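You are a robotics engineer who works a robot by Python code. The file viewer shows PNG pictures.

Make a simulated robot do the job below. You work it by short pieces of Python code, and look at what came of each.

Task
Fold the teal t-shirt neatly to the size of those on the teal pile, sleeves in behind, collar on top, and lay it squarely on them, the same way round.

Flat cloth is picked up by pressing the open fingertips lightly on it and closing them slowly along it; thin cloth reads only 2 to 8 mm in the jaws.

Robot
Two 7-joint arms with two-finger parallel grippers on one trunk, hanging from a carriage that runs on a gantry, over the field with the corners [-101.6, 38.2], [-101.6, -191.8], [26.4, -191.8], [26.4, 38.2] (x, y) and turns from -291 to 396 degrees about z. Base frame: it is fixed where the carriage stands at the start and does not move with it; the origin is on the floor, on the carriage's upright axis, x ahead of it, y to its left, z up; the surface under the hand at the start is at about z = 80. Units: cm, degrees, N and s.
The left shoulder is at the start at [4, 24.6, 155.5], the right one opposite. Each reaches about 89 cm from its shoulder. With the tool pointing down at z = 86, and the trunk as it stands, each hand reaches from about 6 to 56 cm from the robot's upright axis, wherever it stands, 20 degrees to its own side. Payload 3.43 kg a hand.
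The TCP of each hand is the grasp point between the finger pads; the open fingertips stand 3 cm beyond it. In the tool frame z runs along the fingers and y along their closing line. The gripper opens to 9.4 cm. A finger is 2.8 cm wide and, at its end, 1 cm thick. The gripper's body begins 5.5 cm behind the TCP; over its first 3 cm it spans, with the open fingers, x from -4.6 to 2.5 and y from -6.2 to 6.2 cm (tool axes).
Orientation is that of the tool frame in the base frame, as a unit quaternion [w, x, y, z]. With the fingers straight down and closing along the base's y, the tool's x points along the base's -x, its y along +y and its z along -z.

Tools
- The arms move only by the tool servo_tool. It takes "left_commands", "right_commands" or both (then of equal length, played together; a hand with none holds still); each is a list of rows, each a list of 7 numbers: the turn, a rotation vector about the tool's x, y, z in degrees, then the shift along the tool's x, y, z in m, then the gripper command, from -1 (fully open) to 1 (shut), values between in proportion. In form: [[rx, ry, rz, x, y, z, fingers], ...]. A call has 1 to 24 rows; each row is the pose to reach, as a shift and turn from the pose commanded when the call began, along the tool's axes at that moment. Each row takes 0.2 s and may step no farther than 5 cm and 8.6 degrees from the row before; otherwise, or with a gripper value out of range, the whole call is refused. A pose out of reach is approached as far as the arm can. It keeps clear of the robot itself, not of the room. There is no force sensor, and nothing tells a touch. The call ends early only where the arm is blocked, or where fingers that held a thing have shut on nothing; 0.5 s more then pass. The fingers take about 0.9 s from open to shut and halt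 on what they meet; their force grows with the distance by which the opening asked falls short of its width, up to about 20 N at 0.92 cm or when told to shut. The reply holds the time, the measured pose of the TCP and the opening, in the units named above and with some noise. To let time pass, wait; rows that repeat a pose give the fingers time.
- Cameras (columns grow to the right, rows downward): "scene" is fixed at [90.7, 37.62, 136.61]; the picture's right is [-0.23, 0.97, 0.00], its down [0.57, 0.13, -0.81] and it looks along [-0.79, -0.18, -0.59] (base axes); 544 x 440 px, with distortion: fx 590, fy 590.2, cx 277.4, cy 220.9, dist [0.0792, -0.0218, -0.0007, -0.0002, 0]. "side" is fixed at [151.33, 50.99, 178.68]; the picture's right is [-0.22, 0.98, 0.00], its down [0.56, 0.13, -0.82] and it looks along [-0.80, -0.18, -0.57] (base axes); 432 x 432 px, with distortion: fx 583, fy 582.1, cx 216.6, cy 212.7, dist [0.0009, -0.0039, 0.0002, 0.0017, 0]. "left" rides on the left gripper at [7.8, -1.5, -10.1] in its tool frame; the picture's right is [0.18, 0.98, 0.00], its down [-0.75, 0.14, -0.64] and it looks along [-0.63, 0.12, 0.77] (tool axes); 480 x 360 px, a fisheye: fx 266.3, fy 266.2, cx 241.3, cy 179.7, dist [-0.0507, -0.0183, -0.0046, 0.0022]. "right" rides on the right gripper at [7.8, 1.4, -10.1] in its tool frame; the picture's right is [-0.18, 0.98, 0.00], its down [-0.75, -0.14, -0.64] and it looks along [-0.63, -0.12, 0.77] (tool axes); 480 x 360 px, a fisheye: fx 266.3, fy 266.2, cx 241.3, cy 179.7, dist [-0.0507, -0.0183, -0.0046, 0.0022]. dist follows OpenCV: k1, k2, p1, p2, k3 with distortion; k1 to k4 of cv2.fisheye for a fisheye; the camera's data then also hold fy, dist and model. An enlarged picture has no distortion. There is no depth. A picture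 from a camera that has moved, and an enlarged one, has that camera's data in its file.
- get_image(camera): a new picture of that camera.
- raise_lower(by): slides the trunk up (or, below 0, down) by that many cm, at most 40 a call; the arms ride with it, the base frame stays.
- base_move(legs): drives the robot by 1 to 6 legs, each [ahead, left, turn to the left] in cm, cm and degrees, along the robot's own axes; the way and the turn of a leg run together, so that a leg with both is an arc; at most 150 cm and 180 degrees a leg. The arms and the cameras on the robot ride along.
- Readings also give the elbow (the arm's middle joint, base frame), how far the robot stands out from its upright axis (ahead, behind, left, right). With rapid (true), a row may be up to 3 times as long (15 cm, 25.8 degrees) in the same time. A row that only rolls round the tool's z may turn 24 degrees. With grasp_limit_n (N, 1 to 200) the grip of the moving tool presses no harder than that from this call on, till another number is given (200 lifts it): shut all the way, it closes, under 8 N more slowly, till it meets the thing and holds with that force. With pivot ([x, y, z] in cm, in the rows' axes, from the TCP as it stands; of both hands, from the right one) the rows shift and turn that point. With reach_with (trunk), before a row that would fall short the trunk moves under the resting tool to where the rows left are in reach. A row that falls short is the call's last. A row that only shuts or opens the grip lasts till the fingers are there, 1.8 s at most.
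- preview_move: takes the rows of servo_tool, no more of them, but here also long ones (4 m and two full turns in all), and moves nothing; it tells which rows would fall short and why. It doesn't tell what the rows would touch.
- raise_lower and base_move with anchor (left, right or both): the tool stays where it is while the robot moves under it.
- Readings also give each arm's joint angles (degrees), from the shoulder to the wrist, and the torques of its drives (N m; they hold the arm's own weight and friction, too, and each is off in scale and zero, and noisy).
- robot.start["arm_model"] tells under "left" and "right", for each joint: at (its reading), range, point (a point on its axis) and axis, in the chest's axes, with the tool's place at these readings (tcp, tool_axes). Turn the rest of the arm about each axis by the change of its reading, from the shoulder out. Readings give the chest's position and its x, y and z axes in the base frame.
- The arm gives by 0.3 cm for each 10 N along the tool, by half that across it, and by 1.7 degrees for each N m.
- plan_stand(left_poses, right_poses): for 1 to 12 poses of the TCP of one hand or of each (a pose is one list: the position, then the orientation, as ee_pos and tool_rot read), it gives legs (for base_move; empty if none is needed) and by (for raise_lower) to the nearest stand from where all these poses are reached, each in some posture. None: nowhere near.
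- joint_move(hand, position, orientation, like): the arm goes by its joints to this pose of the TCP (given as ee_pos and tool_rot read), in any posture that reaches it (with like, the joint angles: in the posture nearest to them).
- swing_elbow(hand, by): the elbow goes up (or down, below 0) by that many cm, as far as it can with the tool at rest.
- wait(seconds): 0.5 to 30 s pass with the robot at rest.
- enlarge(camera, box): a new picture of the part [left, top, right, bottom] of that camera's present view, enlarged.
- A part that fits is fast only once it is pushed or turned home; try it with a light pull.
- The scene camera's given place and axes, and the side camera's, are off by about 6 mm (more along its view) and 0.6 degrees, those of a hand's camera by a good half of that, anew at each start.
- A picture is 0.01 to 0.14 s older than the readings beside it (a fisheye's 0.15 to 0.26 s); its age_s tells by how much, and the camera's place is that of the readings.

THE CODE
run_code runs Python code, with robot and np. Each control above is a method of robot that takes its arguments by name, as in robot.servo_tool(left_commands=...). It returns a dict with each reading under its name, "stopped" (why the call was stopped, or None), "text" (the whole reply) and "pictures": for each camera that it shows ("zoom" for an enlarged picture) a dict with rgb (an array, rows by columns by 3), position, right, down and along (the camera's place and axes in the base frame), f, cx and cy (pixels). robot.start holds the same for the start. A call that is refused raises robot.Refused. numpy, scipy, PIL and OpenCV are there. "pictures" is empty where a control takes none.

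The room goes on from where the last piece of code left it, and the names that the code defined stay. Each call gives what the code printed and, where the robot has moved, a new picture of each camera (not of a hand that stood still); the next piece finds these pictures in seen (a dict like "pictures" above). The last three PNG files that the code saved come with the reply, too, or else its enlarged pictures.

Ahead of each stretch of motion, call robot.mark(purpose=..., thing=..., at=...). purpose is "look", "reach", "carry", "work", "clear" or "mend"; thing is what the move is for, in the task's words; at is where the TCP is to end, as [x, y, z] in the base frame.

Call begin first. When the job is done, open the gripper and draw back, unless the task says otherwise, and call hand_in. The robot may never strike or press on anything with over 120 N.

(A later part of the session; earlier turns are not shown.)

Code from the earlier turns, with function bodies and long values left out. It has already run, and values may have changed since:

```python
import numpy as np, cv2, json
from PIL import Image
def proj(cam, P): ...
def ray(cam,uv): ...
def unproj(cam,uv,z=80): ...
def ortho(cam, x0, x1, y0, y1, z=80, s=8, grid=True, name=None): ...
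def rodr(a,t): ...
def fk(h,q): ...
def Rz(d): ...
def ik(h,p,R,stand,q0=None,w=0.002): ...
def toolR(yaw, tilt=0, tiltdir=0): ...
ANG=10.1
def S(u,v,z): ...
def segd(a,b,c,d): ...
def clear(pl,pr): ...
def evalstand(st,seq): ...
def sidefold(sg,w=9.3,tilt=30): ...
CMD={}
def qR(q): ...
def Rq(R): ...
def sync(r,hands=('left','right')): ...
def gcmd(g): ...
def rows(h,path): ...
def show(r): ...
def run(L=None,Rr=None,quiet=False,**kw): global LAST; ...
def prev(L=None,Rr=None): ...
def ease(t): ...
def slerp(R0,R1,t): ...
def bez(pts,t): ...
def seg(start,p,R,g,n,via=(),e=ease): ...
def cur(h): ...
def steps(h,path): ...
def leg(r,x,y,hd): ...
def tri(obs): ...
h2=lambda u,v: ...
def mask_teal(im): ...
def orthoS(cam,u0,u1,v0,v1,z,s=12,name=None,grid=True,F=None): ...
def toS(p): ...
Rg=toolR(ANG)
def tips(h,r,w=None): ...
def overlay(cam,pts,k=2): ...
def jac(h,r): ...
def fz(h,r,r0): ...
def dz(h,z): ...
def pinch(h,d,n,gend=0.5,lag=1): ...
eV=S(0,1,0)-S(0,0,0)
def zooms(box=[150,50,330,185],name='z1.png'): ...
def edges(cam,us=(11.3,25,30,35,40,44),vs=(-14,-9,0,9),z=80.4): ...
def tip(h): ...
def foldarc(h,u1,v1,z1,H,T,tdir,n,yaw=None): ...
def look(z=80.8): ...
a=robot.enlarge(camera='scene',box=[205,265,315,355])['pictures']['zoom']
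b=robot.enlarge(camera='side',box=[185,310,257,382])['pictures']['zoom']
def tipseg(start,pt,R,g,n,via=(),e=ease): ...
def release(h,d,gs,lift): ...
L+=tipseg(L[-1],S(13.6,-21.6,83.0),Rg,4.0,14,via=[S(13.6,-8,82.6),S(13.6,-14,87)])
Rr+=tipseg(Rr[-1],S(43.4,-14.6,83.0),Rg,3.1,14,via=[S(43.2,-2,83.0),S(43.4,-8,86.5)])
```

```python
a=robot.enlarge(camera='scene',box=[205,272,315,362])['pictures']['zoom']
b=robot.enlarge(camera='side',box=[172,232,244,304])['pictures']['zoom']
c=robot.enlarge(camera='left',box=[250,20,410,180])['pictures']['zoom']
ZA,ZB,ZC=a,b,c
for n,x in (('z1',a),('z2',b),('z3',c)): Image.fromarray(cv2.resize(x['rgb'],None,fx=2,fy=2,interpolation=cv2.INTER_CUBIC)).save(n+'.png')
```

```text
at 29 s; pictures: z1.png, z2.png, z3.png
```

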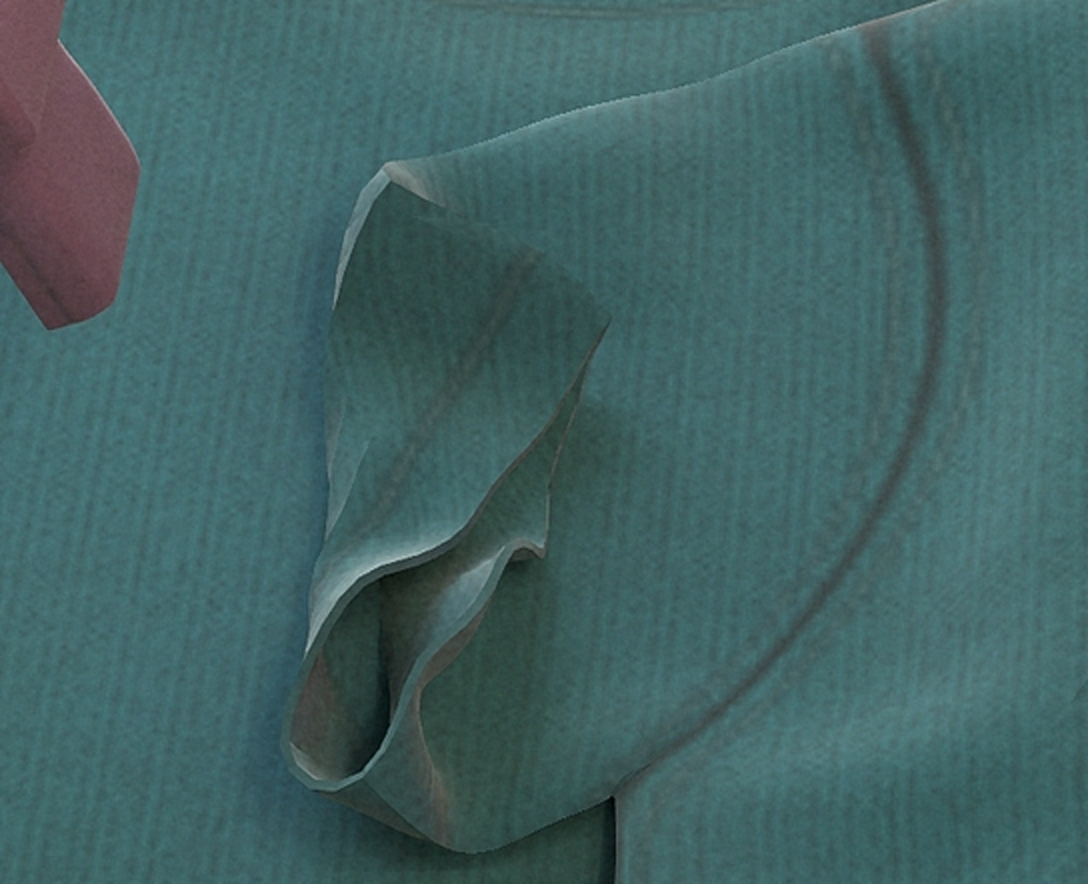

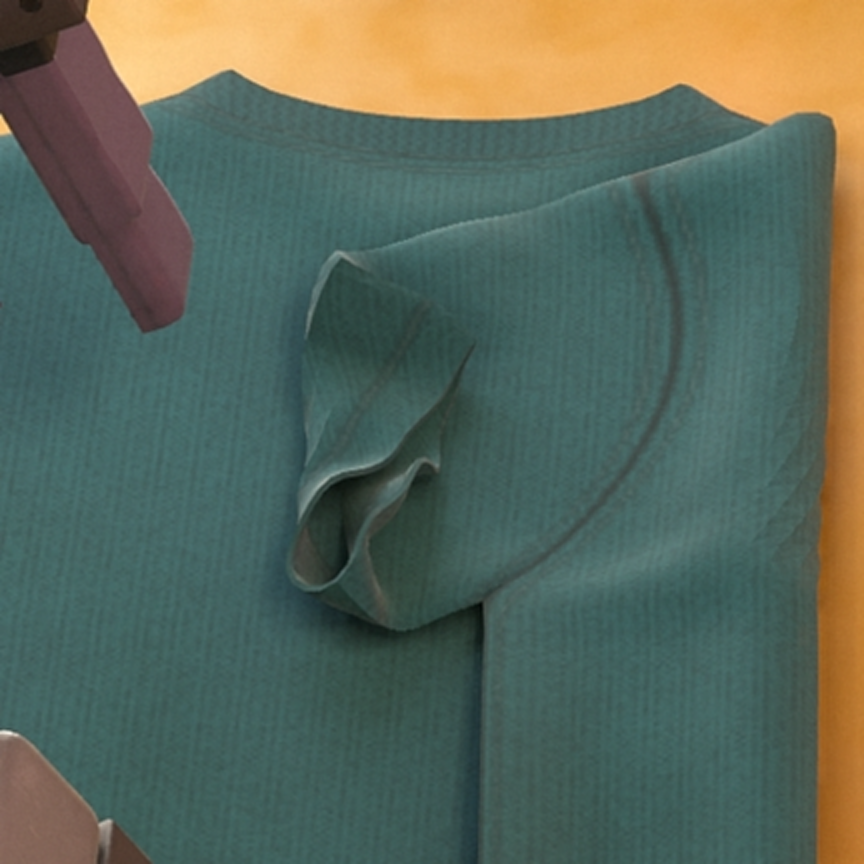

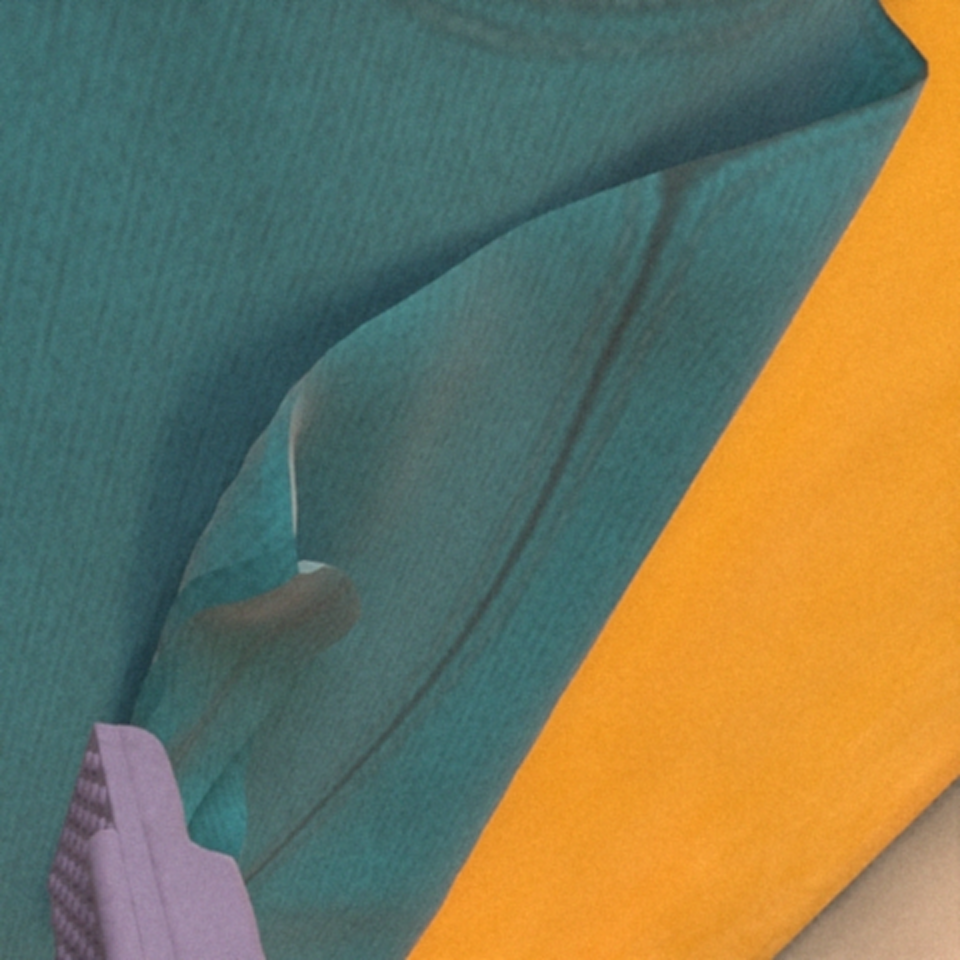

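```python
L=tipseg(cur('left'),S(12.6,-0.6,81.2),Rg,6.0,8,via=[S(13,-4,85.5),S(12.6,-0.4,85.5)])
L+=tipseg(L[-1],S(12.2,-9.6,81.15),Rg,6.0,9)
Rr=tipseg(cur('right'),S(43.4,-14.6,83.0),Rg,3.1,17,via=[S(43.4,-8,85.5)])
print(steps('left',L),steps('right',Rr))
robot.mark(purpose='mend',thing='teal t-shirt, smooth the curled left cuff',at=[float(x) for x in L[-1][0]])
r=run(L,Rr)
look();
```

```text
(np.float64(1.61), np.float64(3.65)) (np.float64(0.83), np.float64(2.48))
left [39.54, 13.49, 84.05] err [-0.04  0.03 -0.1 ] [ 0.4 -0.2  0.1] w 5.95 q [-4.0, 6.7, -57.2, 98.9, -2.5, -90.9, 5.4] tq [4.34, -7.01, -0.78, 8.22, -0.07, -0.24, -0.11] elb [3.6, 9.1, 105.5]
right [71.17, 13.92, 85.86] err [-0.   -0.09 -0.14] [ 0.1  0.1 -0. ] w 3.1 q [-0.5, -8.2, 33.8, 97.8, -66.2, -97.0, 86.5] tq [8.34, 2.31, -1.68, 7.76, 0.05, 0.09, 0.09] elb [47.7, -8.5, 105.6]
t 33.0 stopped None base [25.89, -4.87, 64.7] chest [25.61, -4.98, 139.44]
at 33 s; pictures: scene, right, left, side, z1.png, o1.png
```

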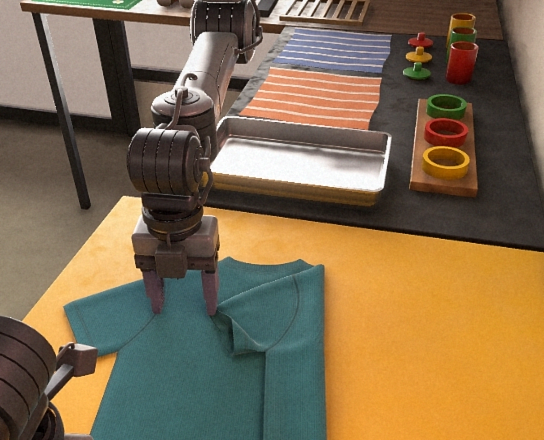

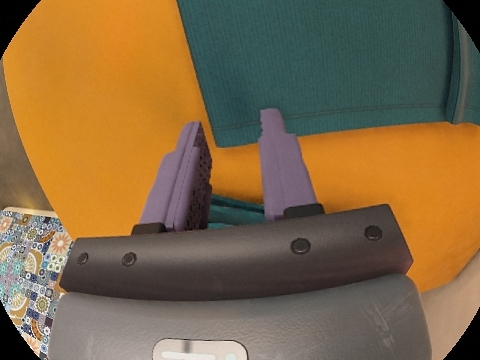

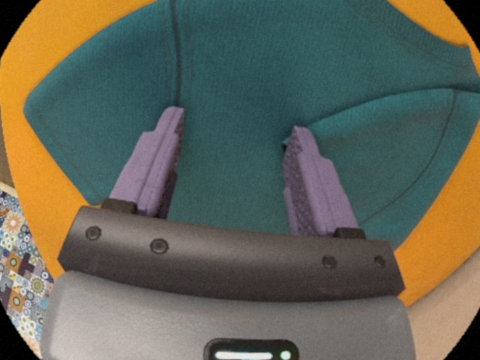

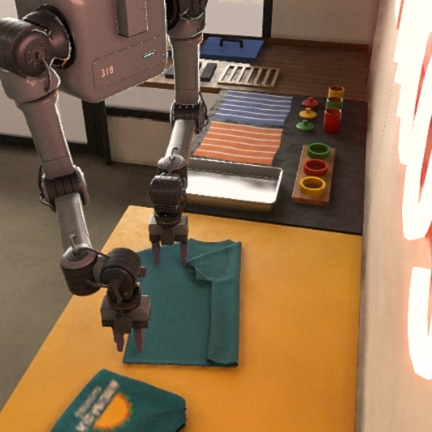

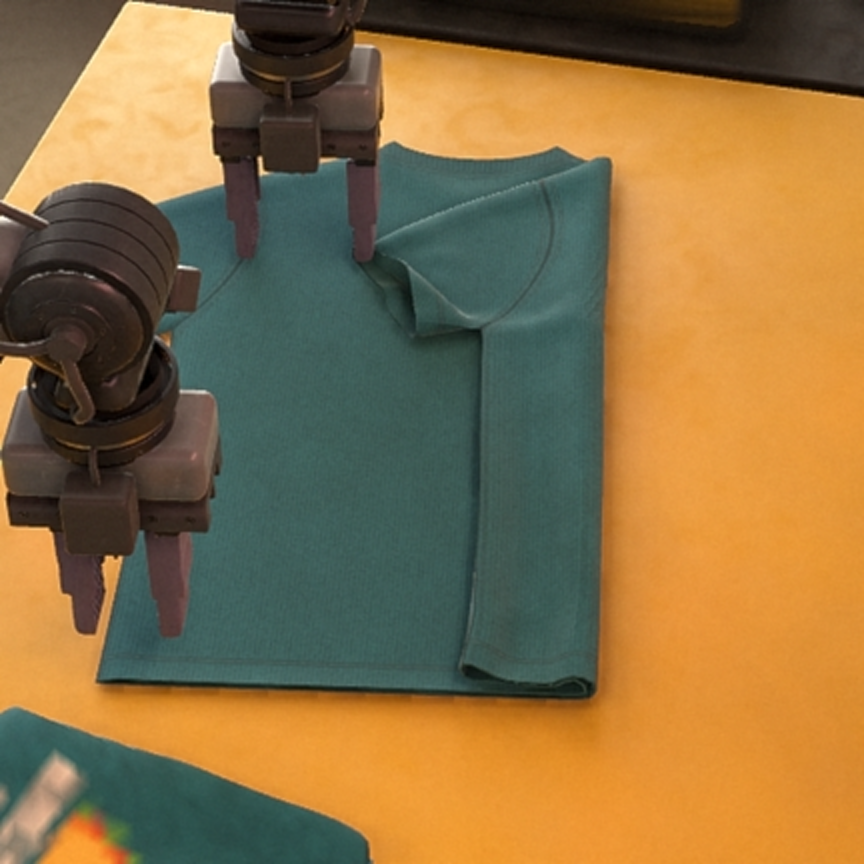

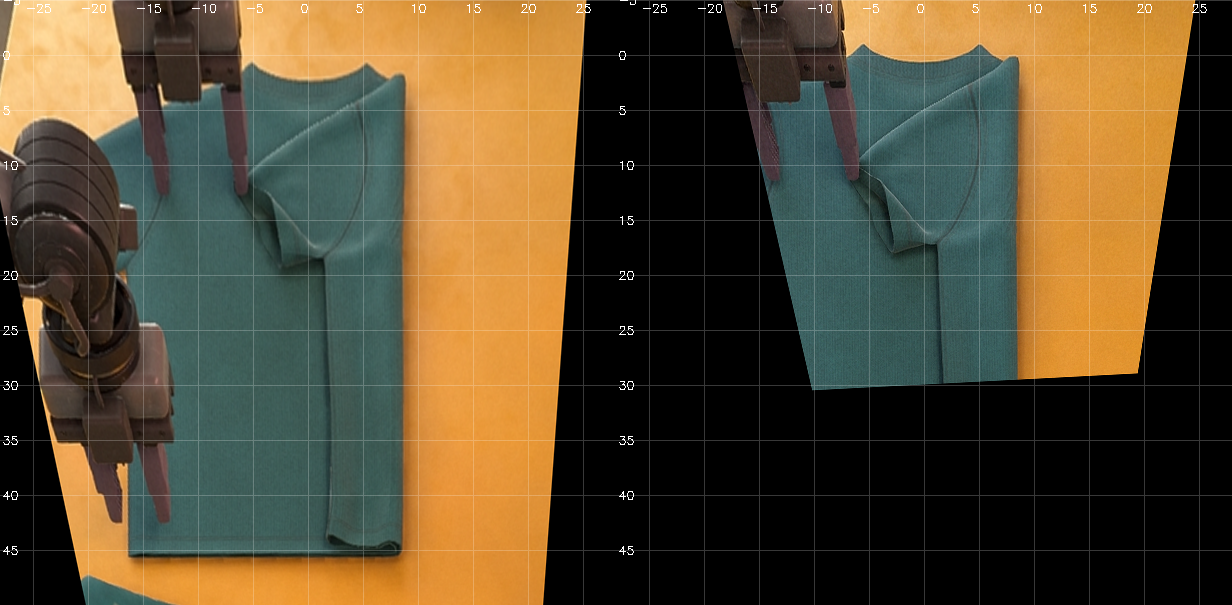

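```python
Image.fromarray(np.hstack([orthoS(seen['left'],0,25,-30,-10,80.4,s=20),orthoS(seen['right'],30,55,-25,-5,80.4,s=20)])).save('o1.png')
L=tipseg(cur('left'),S(12.7,-23.0,80.75),Rg,3.1,10,via=[S(12.3,-11,84.5),S(12.7,-23,85)])
Rr=tipseg(cur('right'),S(43.3,-14.5,80.75),Rg,3.1,10)
print(steps('left',L),steps('right',Rr)); prev(L,Rr)
sv=dict(CMD)
CMD['left']=L[-1][:2]; CMD['right']=Rr[-1][:2]
L2=foldarc('left',12.7,3.0,83.0,8,50,ANG+90,18); R2=foldarc('right',43.2,-5.3,82.4,2.2,50,ANG+90,18)
CMD.update(sv)
prev(L[1::2]+L2,Rr[1::2]+R2)
```

```text
(np.float64(2.36), np.float64(0.0)) (np.float64(0.28), np.float64(0.0))
every row is in reach
left hand would fall short: row 12, 13, 14, 15, 16, 17, 18, 19, 20, 21, 22, 23 (row 12: the arm would meet the robot's body; short by 2.2 cm and 3.0 degrees; another posture of the arm reaches the last pose; with reach_with the robot looks for a place from which the rows are in reach)
right hand would fall short: row 17, 18, 19, 20, 21 (row 17: joint 6 at its end (1 is at the shoulder); short by 0.9 cm and 3.0 degrees; another posture of the arm reaches the last pose; with reach_with the robot looks for a place from which the rows are in reach)
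at 33 s; pictures: scene, side, o1.png
```

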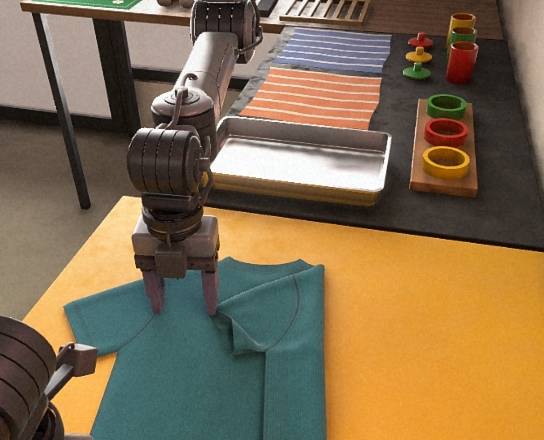

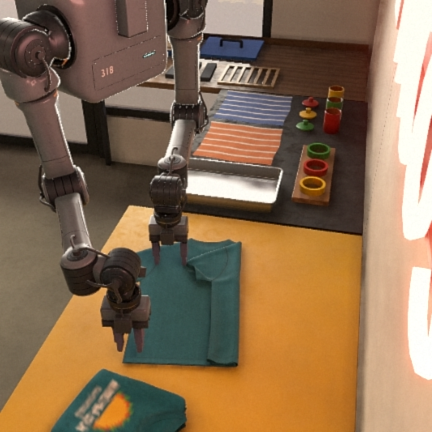

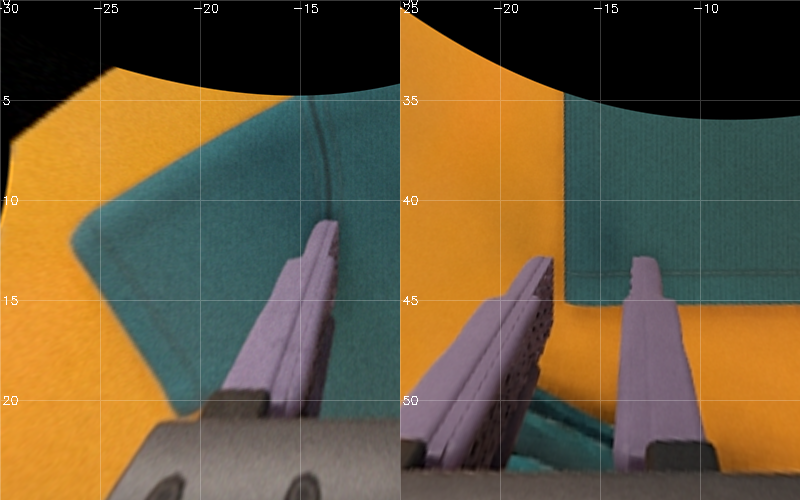

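```python
def foldarc(h,u1,v1,z1,H,T,tdir,n,yaw=None,pw=1,start=None):
    p0,R0,g0=cur(h) if start is None else start
    t0=p0+3*R0[:,2]; u0,v0=toS(t0); z0=t0[2]+0.2; out=[]
    R1=toolR(ANG if yaw is None else yaw,T,tdir)
    for i in range(1,n+1):
        f=ease(i/n); a=np.pi*f; s=(1-np.cos(a))/2
        s=0.75*s+0.25*f
        p=S(u0+(u1-u0)*s,v0+(v1-v0)*s,z0+(z1-z0)*s+H*np.sin(a))
        R=slerp(R0,R1,f**pw)
        out.append((p-3*R[:,2],R,0.0))
    return out
sL=(S(12.7,-21.7,83.05),Rg,0); sR=(S(43.3,-13.2,83.05),Rg,0)
for TL,pl,TR,pr in [(45,3,45,1),(40,2,40,1),(45,4,50,2),(35,3,35,1),(30,3,30,1)]:
    L2=foldarc('left',12.7,3.0,83.0,7,TL,ANG+90,18,pw=pl,start=sL); R2=foldarc('right',43.2,-5.3,82.4,2.2,TR,ANG+90,18,pw=pr,start=sR)
    print(TL,pl,TR,pr); prev(L[1::2]+L2,Rr[1::2]+R2)
idx=[0,5,8,11,14,17]
L2=foldarc('left',12.7,3.0,83.0,7,45,ANG+90,18,pw=2,start=sL); R2=foldarc('right',43.2,-5.3,82.4,2.2,50,ANG+90,18,pw=1,start=sR)
print(robot.plan_stand(left_poses=[[float(x) for x in L2[i][0]]+Rq(L2[i][1]) for i in idx],right_poses=[[float(x) for x in R2[i][0]]+Rq(R2[i][1]) for i in idx])['text'])
```

```text
45 3 45 1
left hand would fall short: row 14, 15, 16, 17, 18, 19, 20, 21, 22, 23 (row 14: the arm would meet the robot's body; short by 1.7 cm and 1.0 degrees; another posture of the arm reaches the last pose; with reach_with the robot looks for a place from which the rows are in reach)
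40 2 40 1
left hand would fall short: row 13, 14, 15, 16, 17, 18, 19, 20, 21, 22, 23 (row 13: the arm would meet the robot's body; short by 1.2 cm and 1.0 degrees; another posture of the arm reaches the last pose; with reach_with the robot looks for a place from which the rows are in reach)
45 4 50 2
left hand would fall short: row 14, 15, 16, 17, 18, 19, 20, 21, 22, 23 (row 14: the arm would meet the robot's body; short by 0.8 cm and 0.0 degrees; another posture of the arm reaches the last pose; with reach_with the robot looks for a place from which the rows are in reach)
35 3 35 1
left hand would fall short: row 14, 15, 16, 17, 18, 19, 20, 21, 22, 23 (row 14: the arm would meet the robot's body; short by 0.9 cm and 1.0 degrees; another posture of the arm reaches the last pose; with reach_with the robot looks for a place from which the rows are in reach)
30 3 30 1
left hand would fall short: row 14, 15, 16, 17, 18, 19, 20, 21, 22, 23 (row 14: the arm would meet the robot's body; short by 0.7 cm and 0.0 degrees; another posture of the arm reaches the last pose; with reach_with the robot looks for a place from which the rows are in reach)
legs: [[-5.6, -3.14, 0.0], [0.0, 0.0, 15.0]]
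by: -30.0
at 33 s; pictures: scene, side
```

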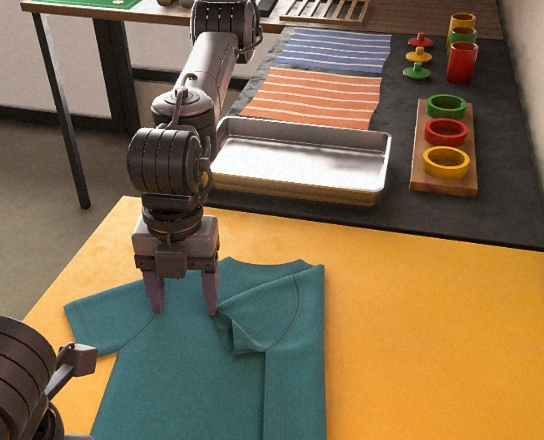

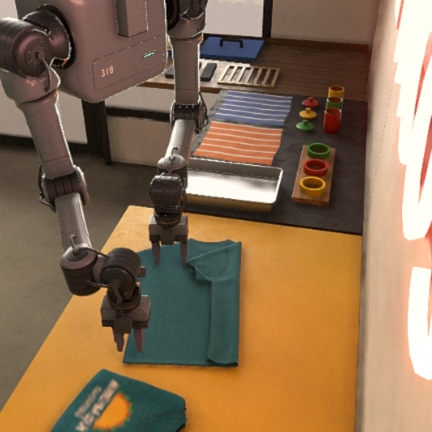

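```python
def shift(P,d): return [(p+np.array(d),R,g) for p,R,g in P]
for up in (4,5,6,7):
  for TL,pl,TR,pr in [(45,3,38,1),(45,2,42,1)]:
    L2=foldarc('left',12.7,3.0,83.0,7,TL,ANG+90,18,pw=pl,start=sL); R2=foldarc('right',43.2,-5.3,82.4,2.2,TR,ANG+90,18,pw=pr,start=sR)
    print(up,TL,pl,TR,pr,end=' '); prev(shift(L[1::2]+L2,[0,0,-up]),shift(Rr[1::2]+R2,[0,0,-up]))
```

```text
4 45 3 38 1 every row is in reach
4 45 2 42 1 every row is in reach
5 45 3 38 1 every row is in reach
5 45 2 42 1 every row is in reach
6 45 3 38 1 every row is in reach
6 45 2 42 1 every row is in reach
7 45 3 38 1 every row is in reach
7 45 2 42 1 right hand would fall short: row 23 (row 23: the arm is stretched; short by 0.3 cm and 1.0 degrees; the last pose is in reach with the trunk moved by -10.0 cm; with reach_with the robot looks for a place from which the rows are in reach)
at 33 s; pictures: scene, side
```

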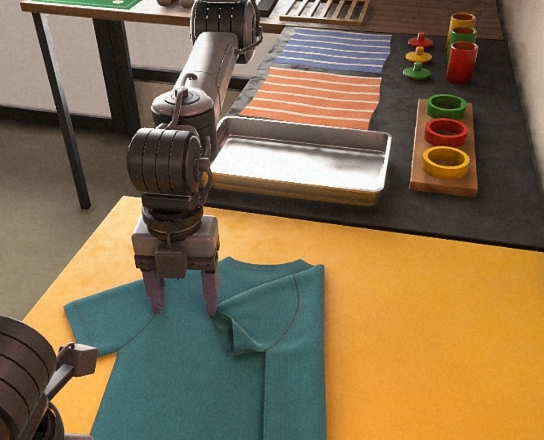

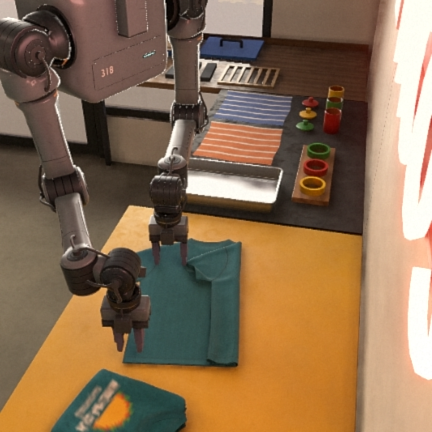

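```python
robot.mark(purpose='reach',thing='teal t-shirt, right sleeve and hem corner',at=[float(x) for x in S(13.0,-22.85,83.6)])
r=robot.raise_lower(by=4.5); LAST=r; sync(r)
L=tipseg(cur('left'),S(13.0,-22.85,80.7),Rg,3.1,10,via=[S(13,-22.85,85.5)])
Rr=tipseg(cur('right'),S(43.5,-14.5,80.7),Rg,3.1,10)
print(steps('left',L),steps('right',Rr))
r=run(L,Rr); r0=r
zooms();
```

```text
(np.float64(2.25), np.float64(0.05)) (np.float64(0.83), np.float64(0.03))
left [42.61, 0.57, 83.78] err [-0.08  0.01  0.08] [-0.5  0.2 -0.2] w 3.14 q [-0.3, 0.1, -76.7, 83.6, -2.0, -83.5, 23.8] tq [2.68, -9.83, -0.91, 8.16, -0.04, -0.2, -0.1] elb [8.0, 8.4, 110.0]
right [71.22, 14.14, 83.65] err [-0.03  0.01 -0.05] [-0.2  0.1 -0. ] w 3.1 q [-4.8, 7.7, 15.1, 86.2, -54.0, -79.4, 93.5] tq [8.19, 5.13, 0.84, 7.67, 0.11, 0.18, 0.07] elb [54.5, -14.0, 110.3]
t 36.9 stopped None base [25.89, -4.87, 64.7] chest [25.6, -4.98, 143.93]
at 37 s; pictures: scene, right, left, side, z1.png
```

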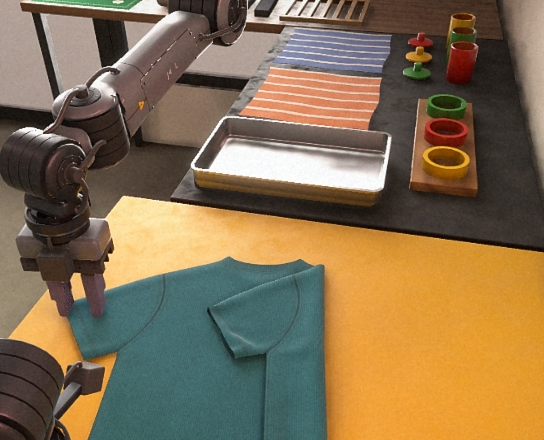

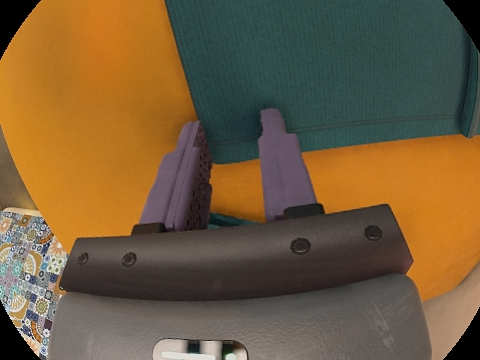

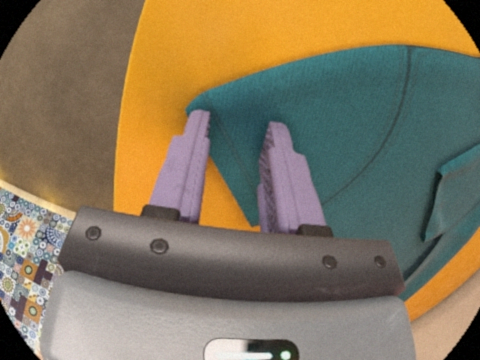

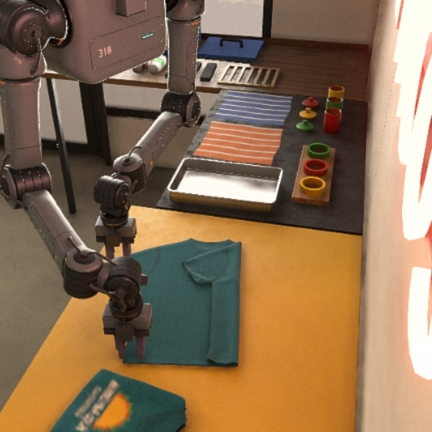

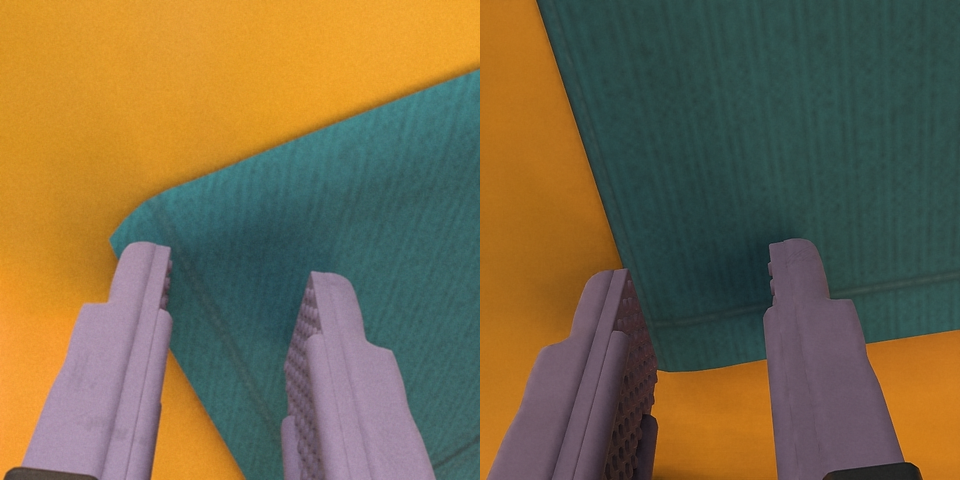

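```python
robot.mark(purpose='work',thing='teal t-shirt, pinch right sleeve and hem corner',at=[float(x) for x in S(43.5,-12.8,83.05)])
L=seg(cur('left'),S(13.0,-22.85,83.05),Rg,3.1,3); Rr=seg(cur('right'),S(43.5,-14.3,83.05),Rg,3.1,3)
def pinch(start,d,n,gend=0.5,lag=1):
    p,R,g=start; d=np.array(d,float); out=[]
    gs=np.maximum(g-max(g/n,0.38)*np.arange(1,n+1),0); gs[gs<0.3]=0
    gs=np.r_[gs,[0]*(lag+1)]
    for i in range(len(gs)):
        gl=g if i<lag else gs[i-lag]
        out.append((p+d*(g-max(gl,gend))/2,R,float(gs[i])))
    return out
L+=pinch(L[-1],1.2*eV,8); Rr+=pinch(Rr[-1],1.2*eV,8)
r=run(L,Rr)
print(fz('left',r,r0),fz('right',r,r0),toS(r['left_ee_pos']),toS(r['right_ee_pos']))
look(); zooms(name='z2.png');
```

```text
left [42.46, 1.96, 83.26] err [ 0.04 -0.13  0.21] [-0.4  0.2 -0.2] w 0.26 q [-0.3, 0.8, -74.8, 83.4, -2.7, -82.7, 22.6] tq [3.14, -7.93, -0.9, 7.13, 0.06, -0.27, -0.06] elb [7.7, 8.7, 110.0]
right [71.06, 15.89, 83.25] err [0.12 0.03 0.2 ] [-0.1 -0.6 -0.3] w 0.51 q [-3.1, 9.0, 11.2, 84.0, -50.2, -78.4, 93.9] tq [6.61, 3.22, 0.91, 6.5, -0.13, 0.35, 0.04] elb [55.4, -13.2, 110.4]
t 40.1 stopped None base [25.89, -4.87, 64.7] chest [25.65, -4.99, 143.93]
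3.8 4.6 [ 13.02067057 -21.43049734] [ 43.62032001 -12.73185641]
at 40 s; pictures: scene, right, left, side, z1.png, o1.png, z2.png
```

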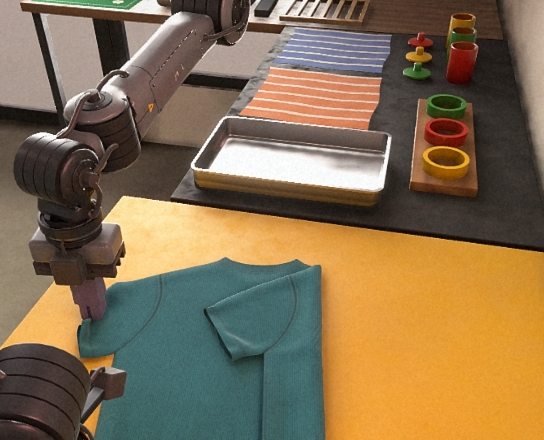

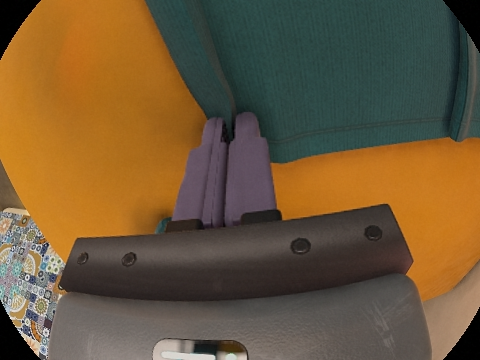

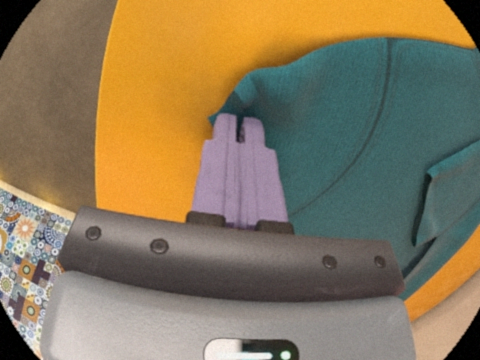

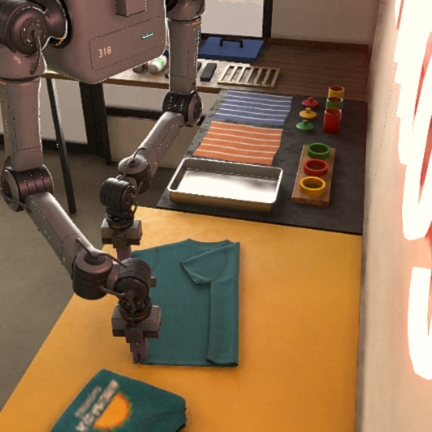

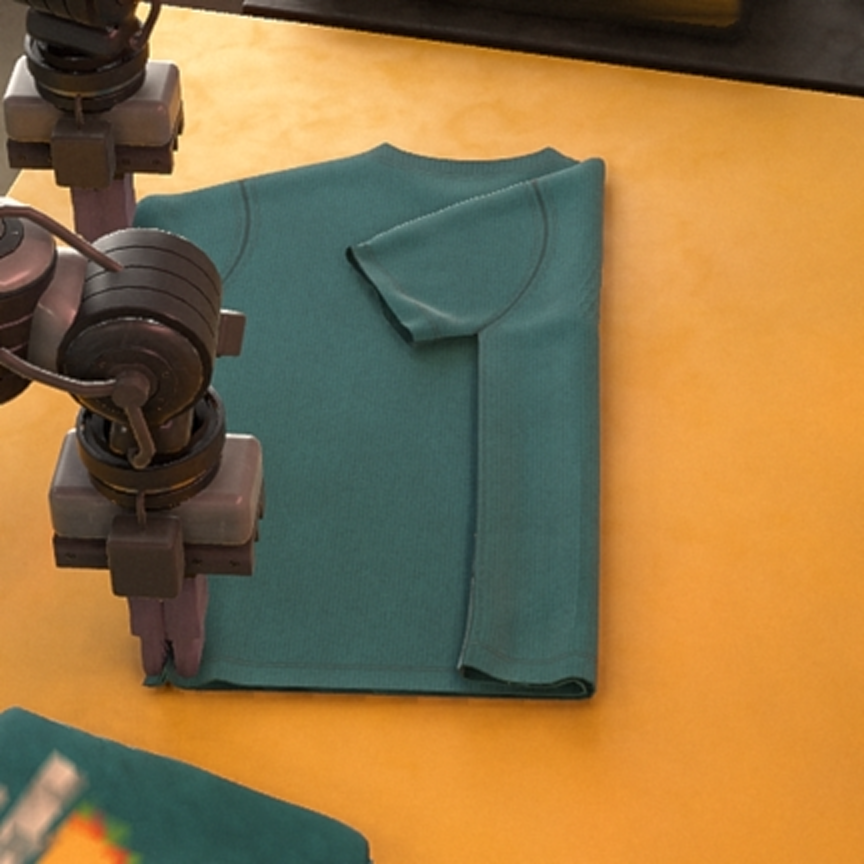

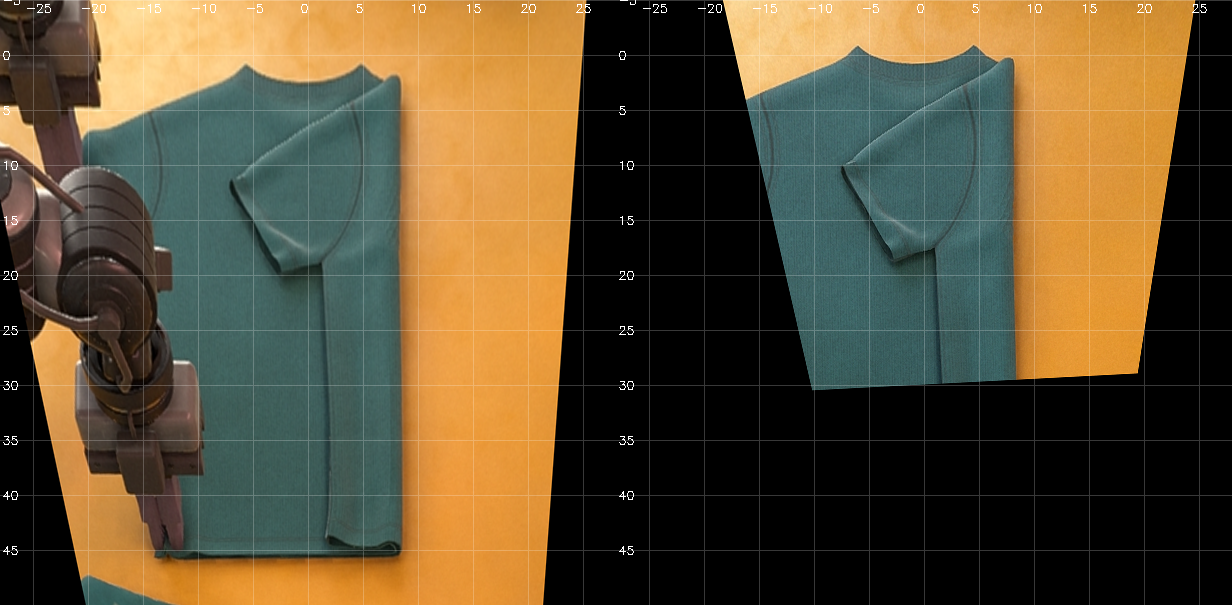

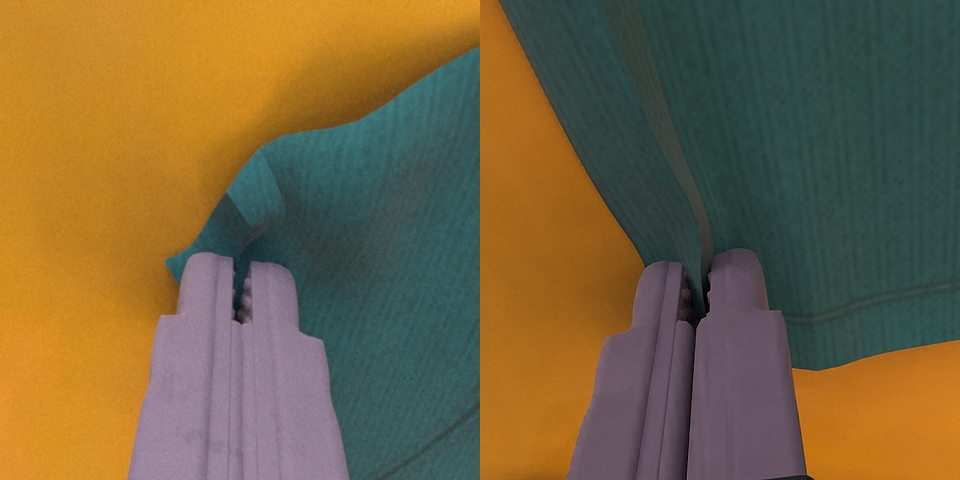

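```python
L=foldarc('left',13.0,1.5,82.8,7.6,45,ANG+90,18,pw=2)
Rr=foldarc('right',43.4,-5.9,82.3,1.9,44,ANG+90,18,pw=1)
print(steps('left',L),steps('right',Rr))
t=robot.preview_move(left_commands=rows('left',L),right_commands=rows('right',Rr))['text']; print(t)
if 'every row' in t:
    robot.mark(purpose='work',thing='teal t-shirt, fold right side and sleeve in',at=[float(x) for x in L[-1][0]])
    r=run(L,Rr); look(); zooms(box=[150,0,330,150],name='z2.png')
```

```text
(np.float64(2.42), np.float64(4.23)) (np.float64(0.84), np.float64(3.05))
every row is in reach
left [38.11, 26.56, 84.89] err [ 0.06 -0.06 -0.03] [-0.2  0.4 -0.5] w 0.26 q [53.9, 6.4, -104.4, 46.4, -64.8, 29.6, 73.2] tq [18.59, -1.91, 4.34, 2.02, -0.33, 0.44, 0.01] elb [15.9, 33.9, 123.29]
right [69.34, 24.61, 84.42] err [ 0.06 -0.02 -0.04] [-0.1 -0.2 -0.1] w 0.45 q [42.3, 0.6, -21.4, 15.2, -21.6, -96.9, 87.4] tq [18.63, -0.28, 0.63, 5.93, -0.03, -0.66, 0.09] elb [59.5, 11.0, 120.8]
t 46.2 stopped None base [25.89, -4.88, 64.7] chest [25.61, -5.0, 143.91]
at 46 s; pictures: scene, right, left, side, z1.png, o1.png, z2.png
```

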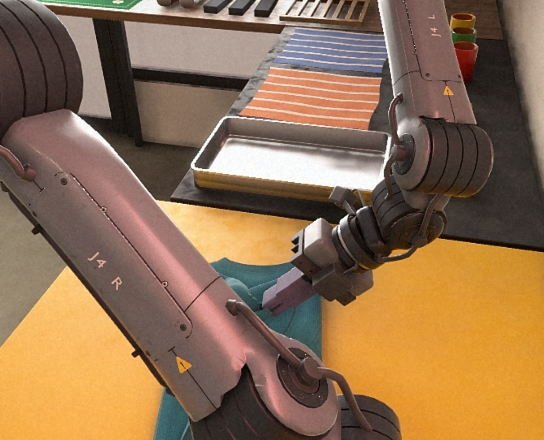

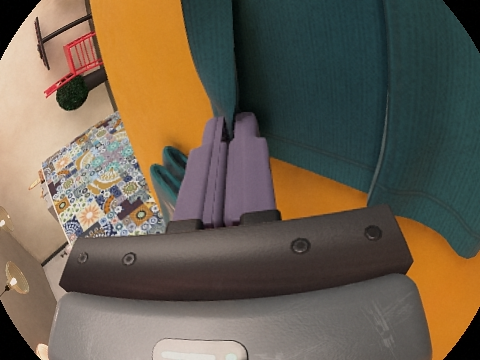

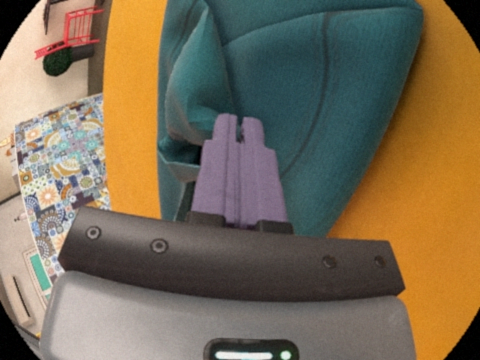

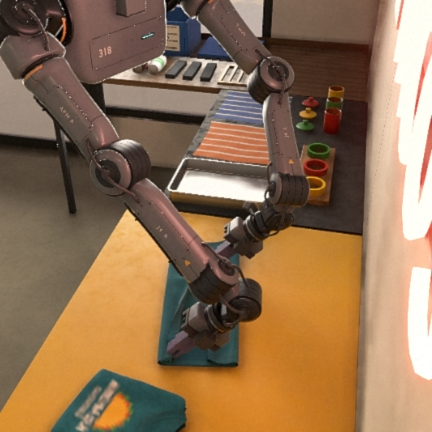

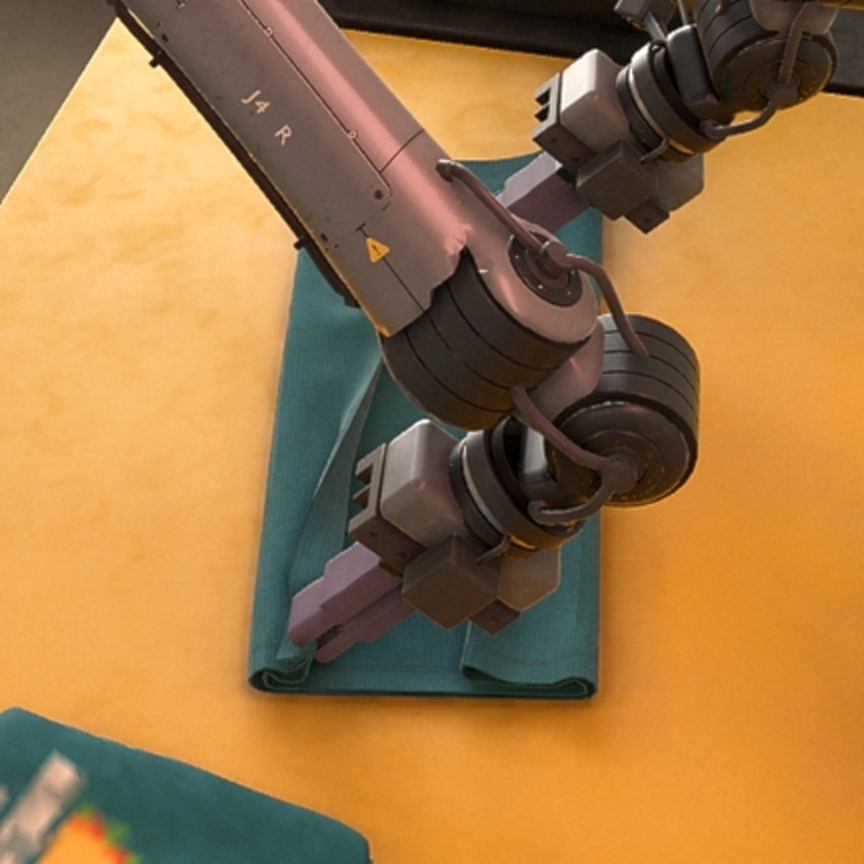

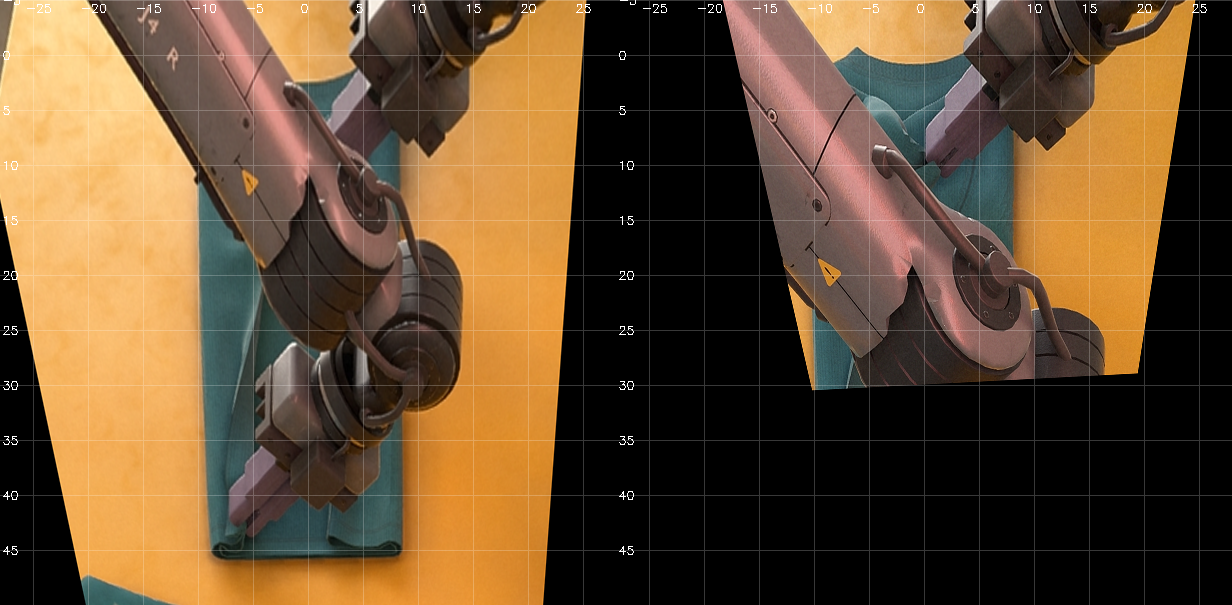

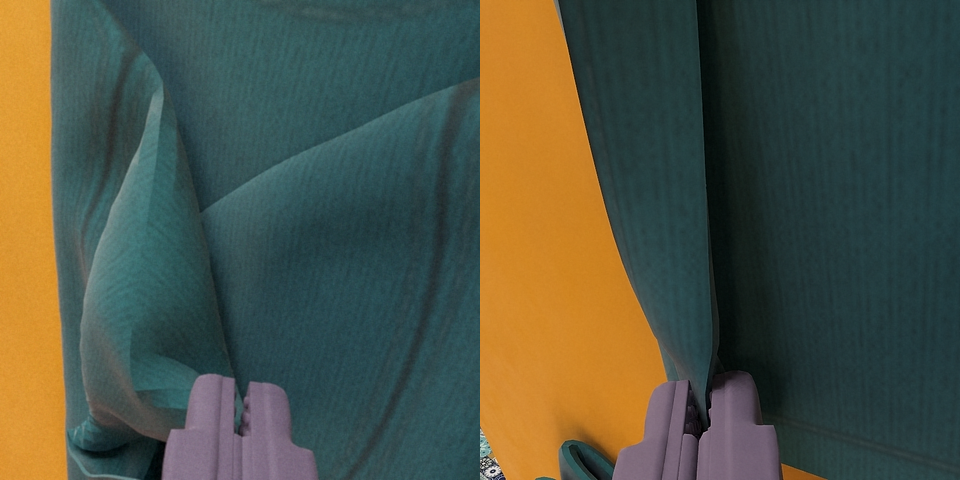

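```python
a=robot.enlarge(camera='scene',box=[195,245,305,335])['pictures']['zoom']
c=robot.enlarge(camera='left',box=[120,0,360,240])['pictures']['zoom']
for n,x in (('z1',a),('z3',c)): Image.fromarray(cv2.resize(x['rgb'],None,fx=2,fy=2,interpolation=cv2.INTER_CUBIC)).save(n+'.png')
Image.fromarray(np.hstack([orthoS(seen['left'],-2,25,-14,12,81.0,s=20),orthoS(seen['left'],-2,25,-14,12,82.5,s=20)])).save('o1.png')
```

```text
at 46 s; pictures: z1.png, z3.png, o1.png
```

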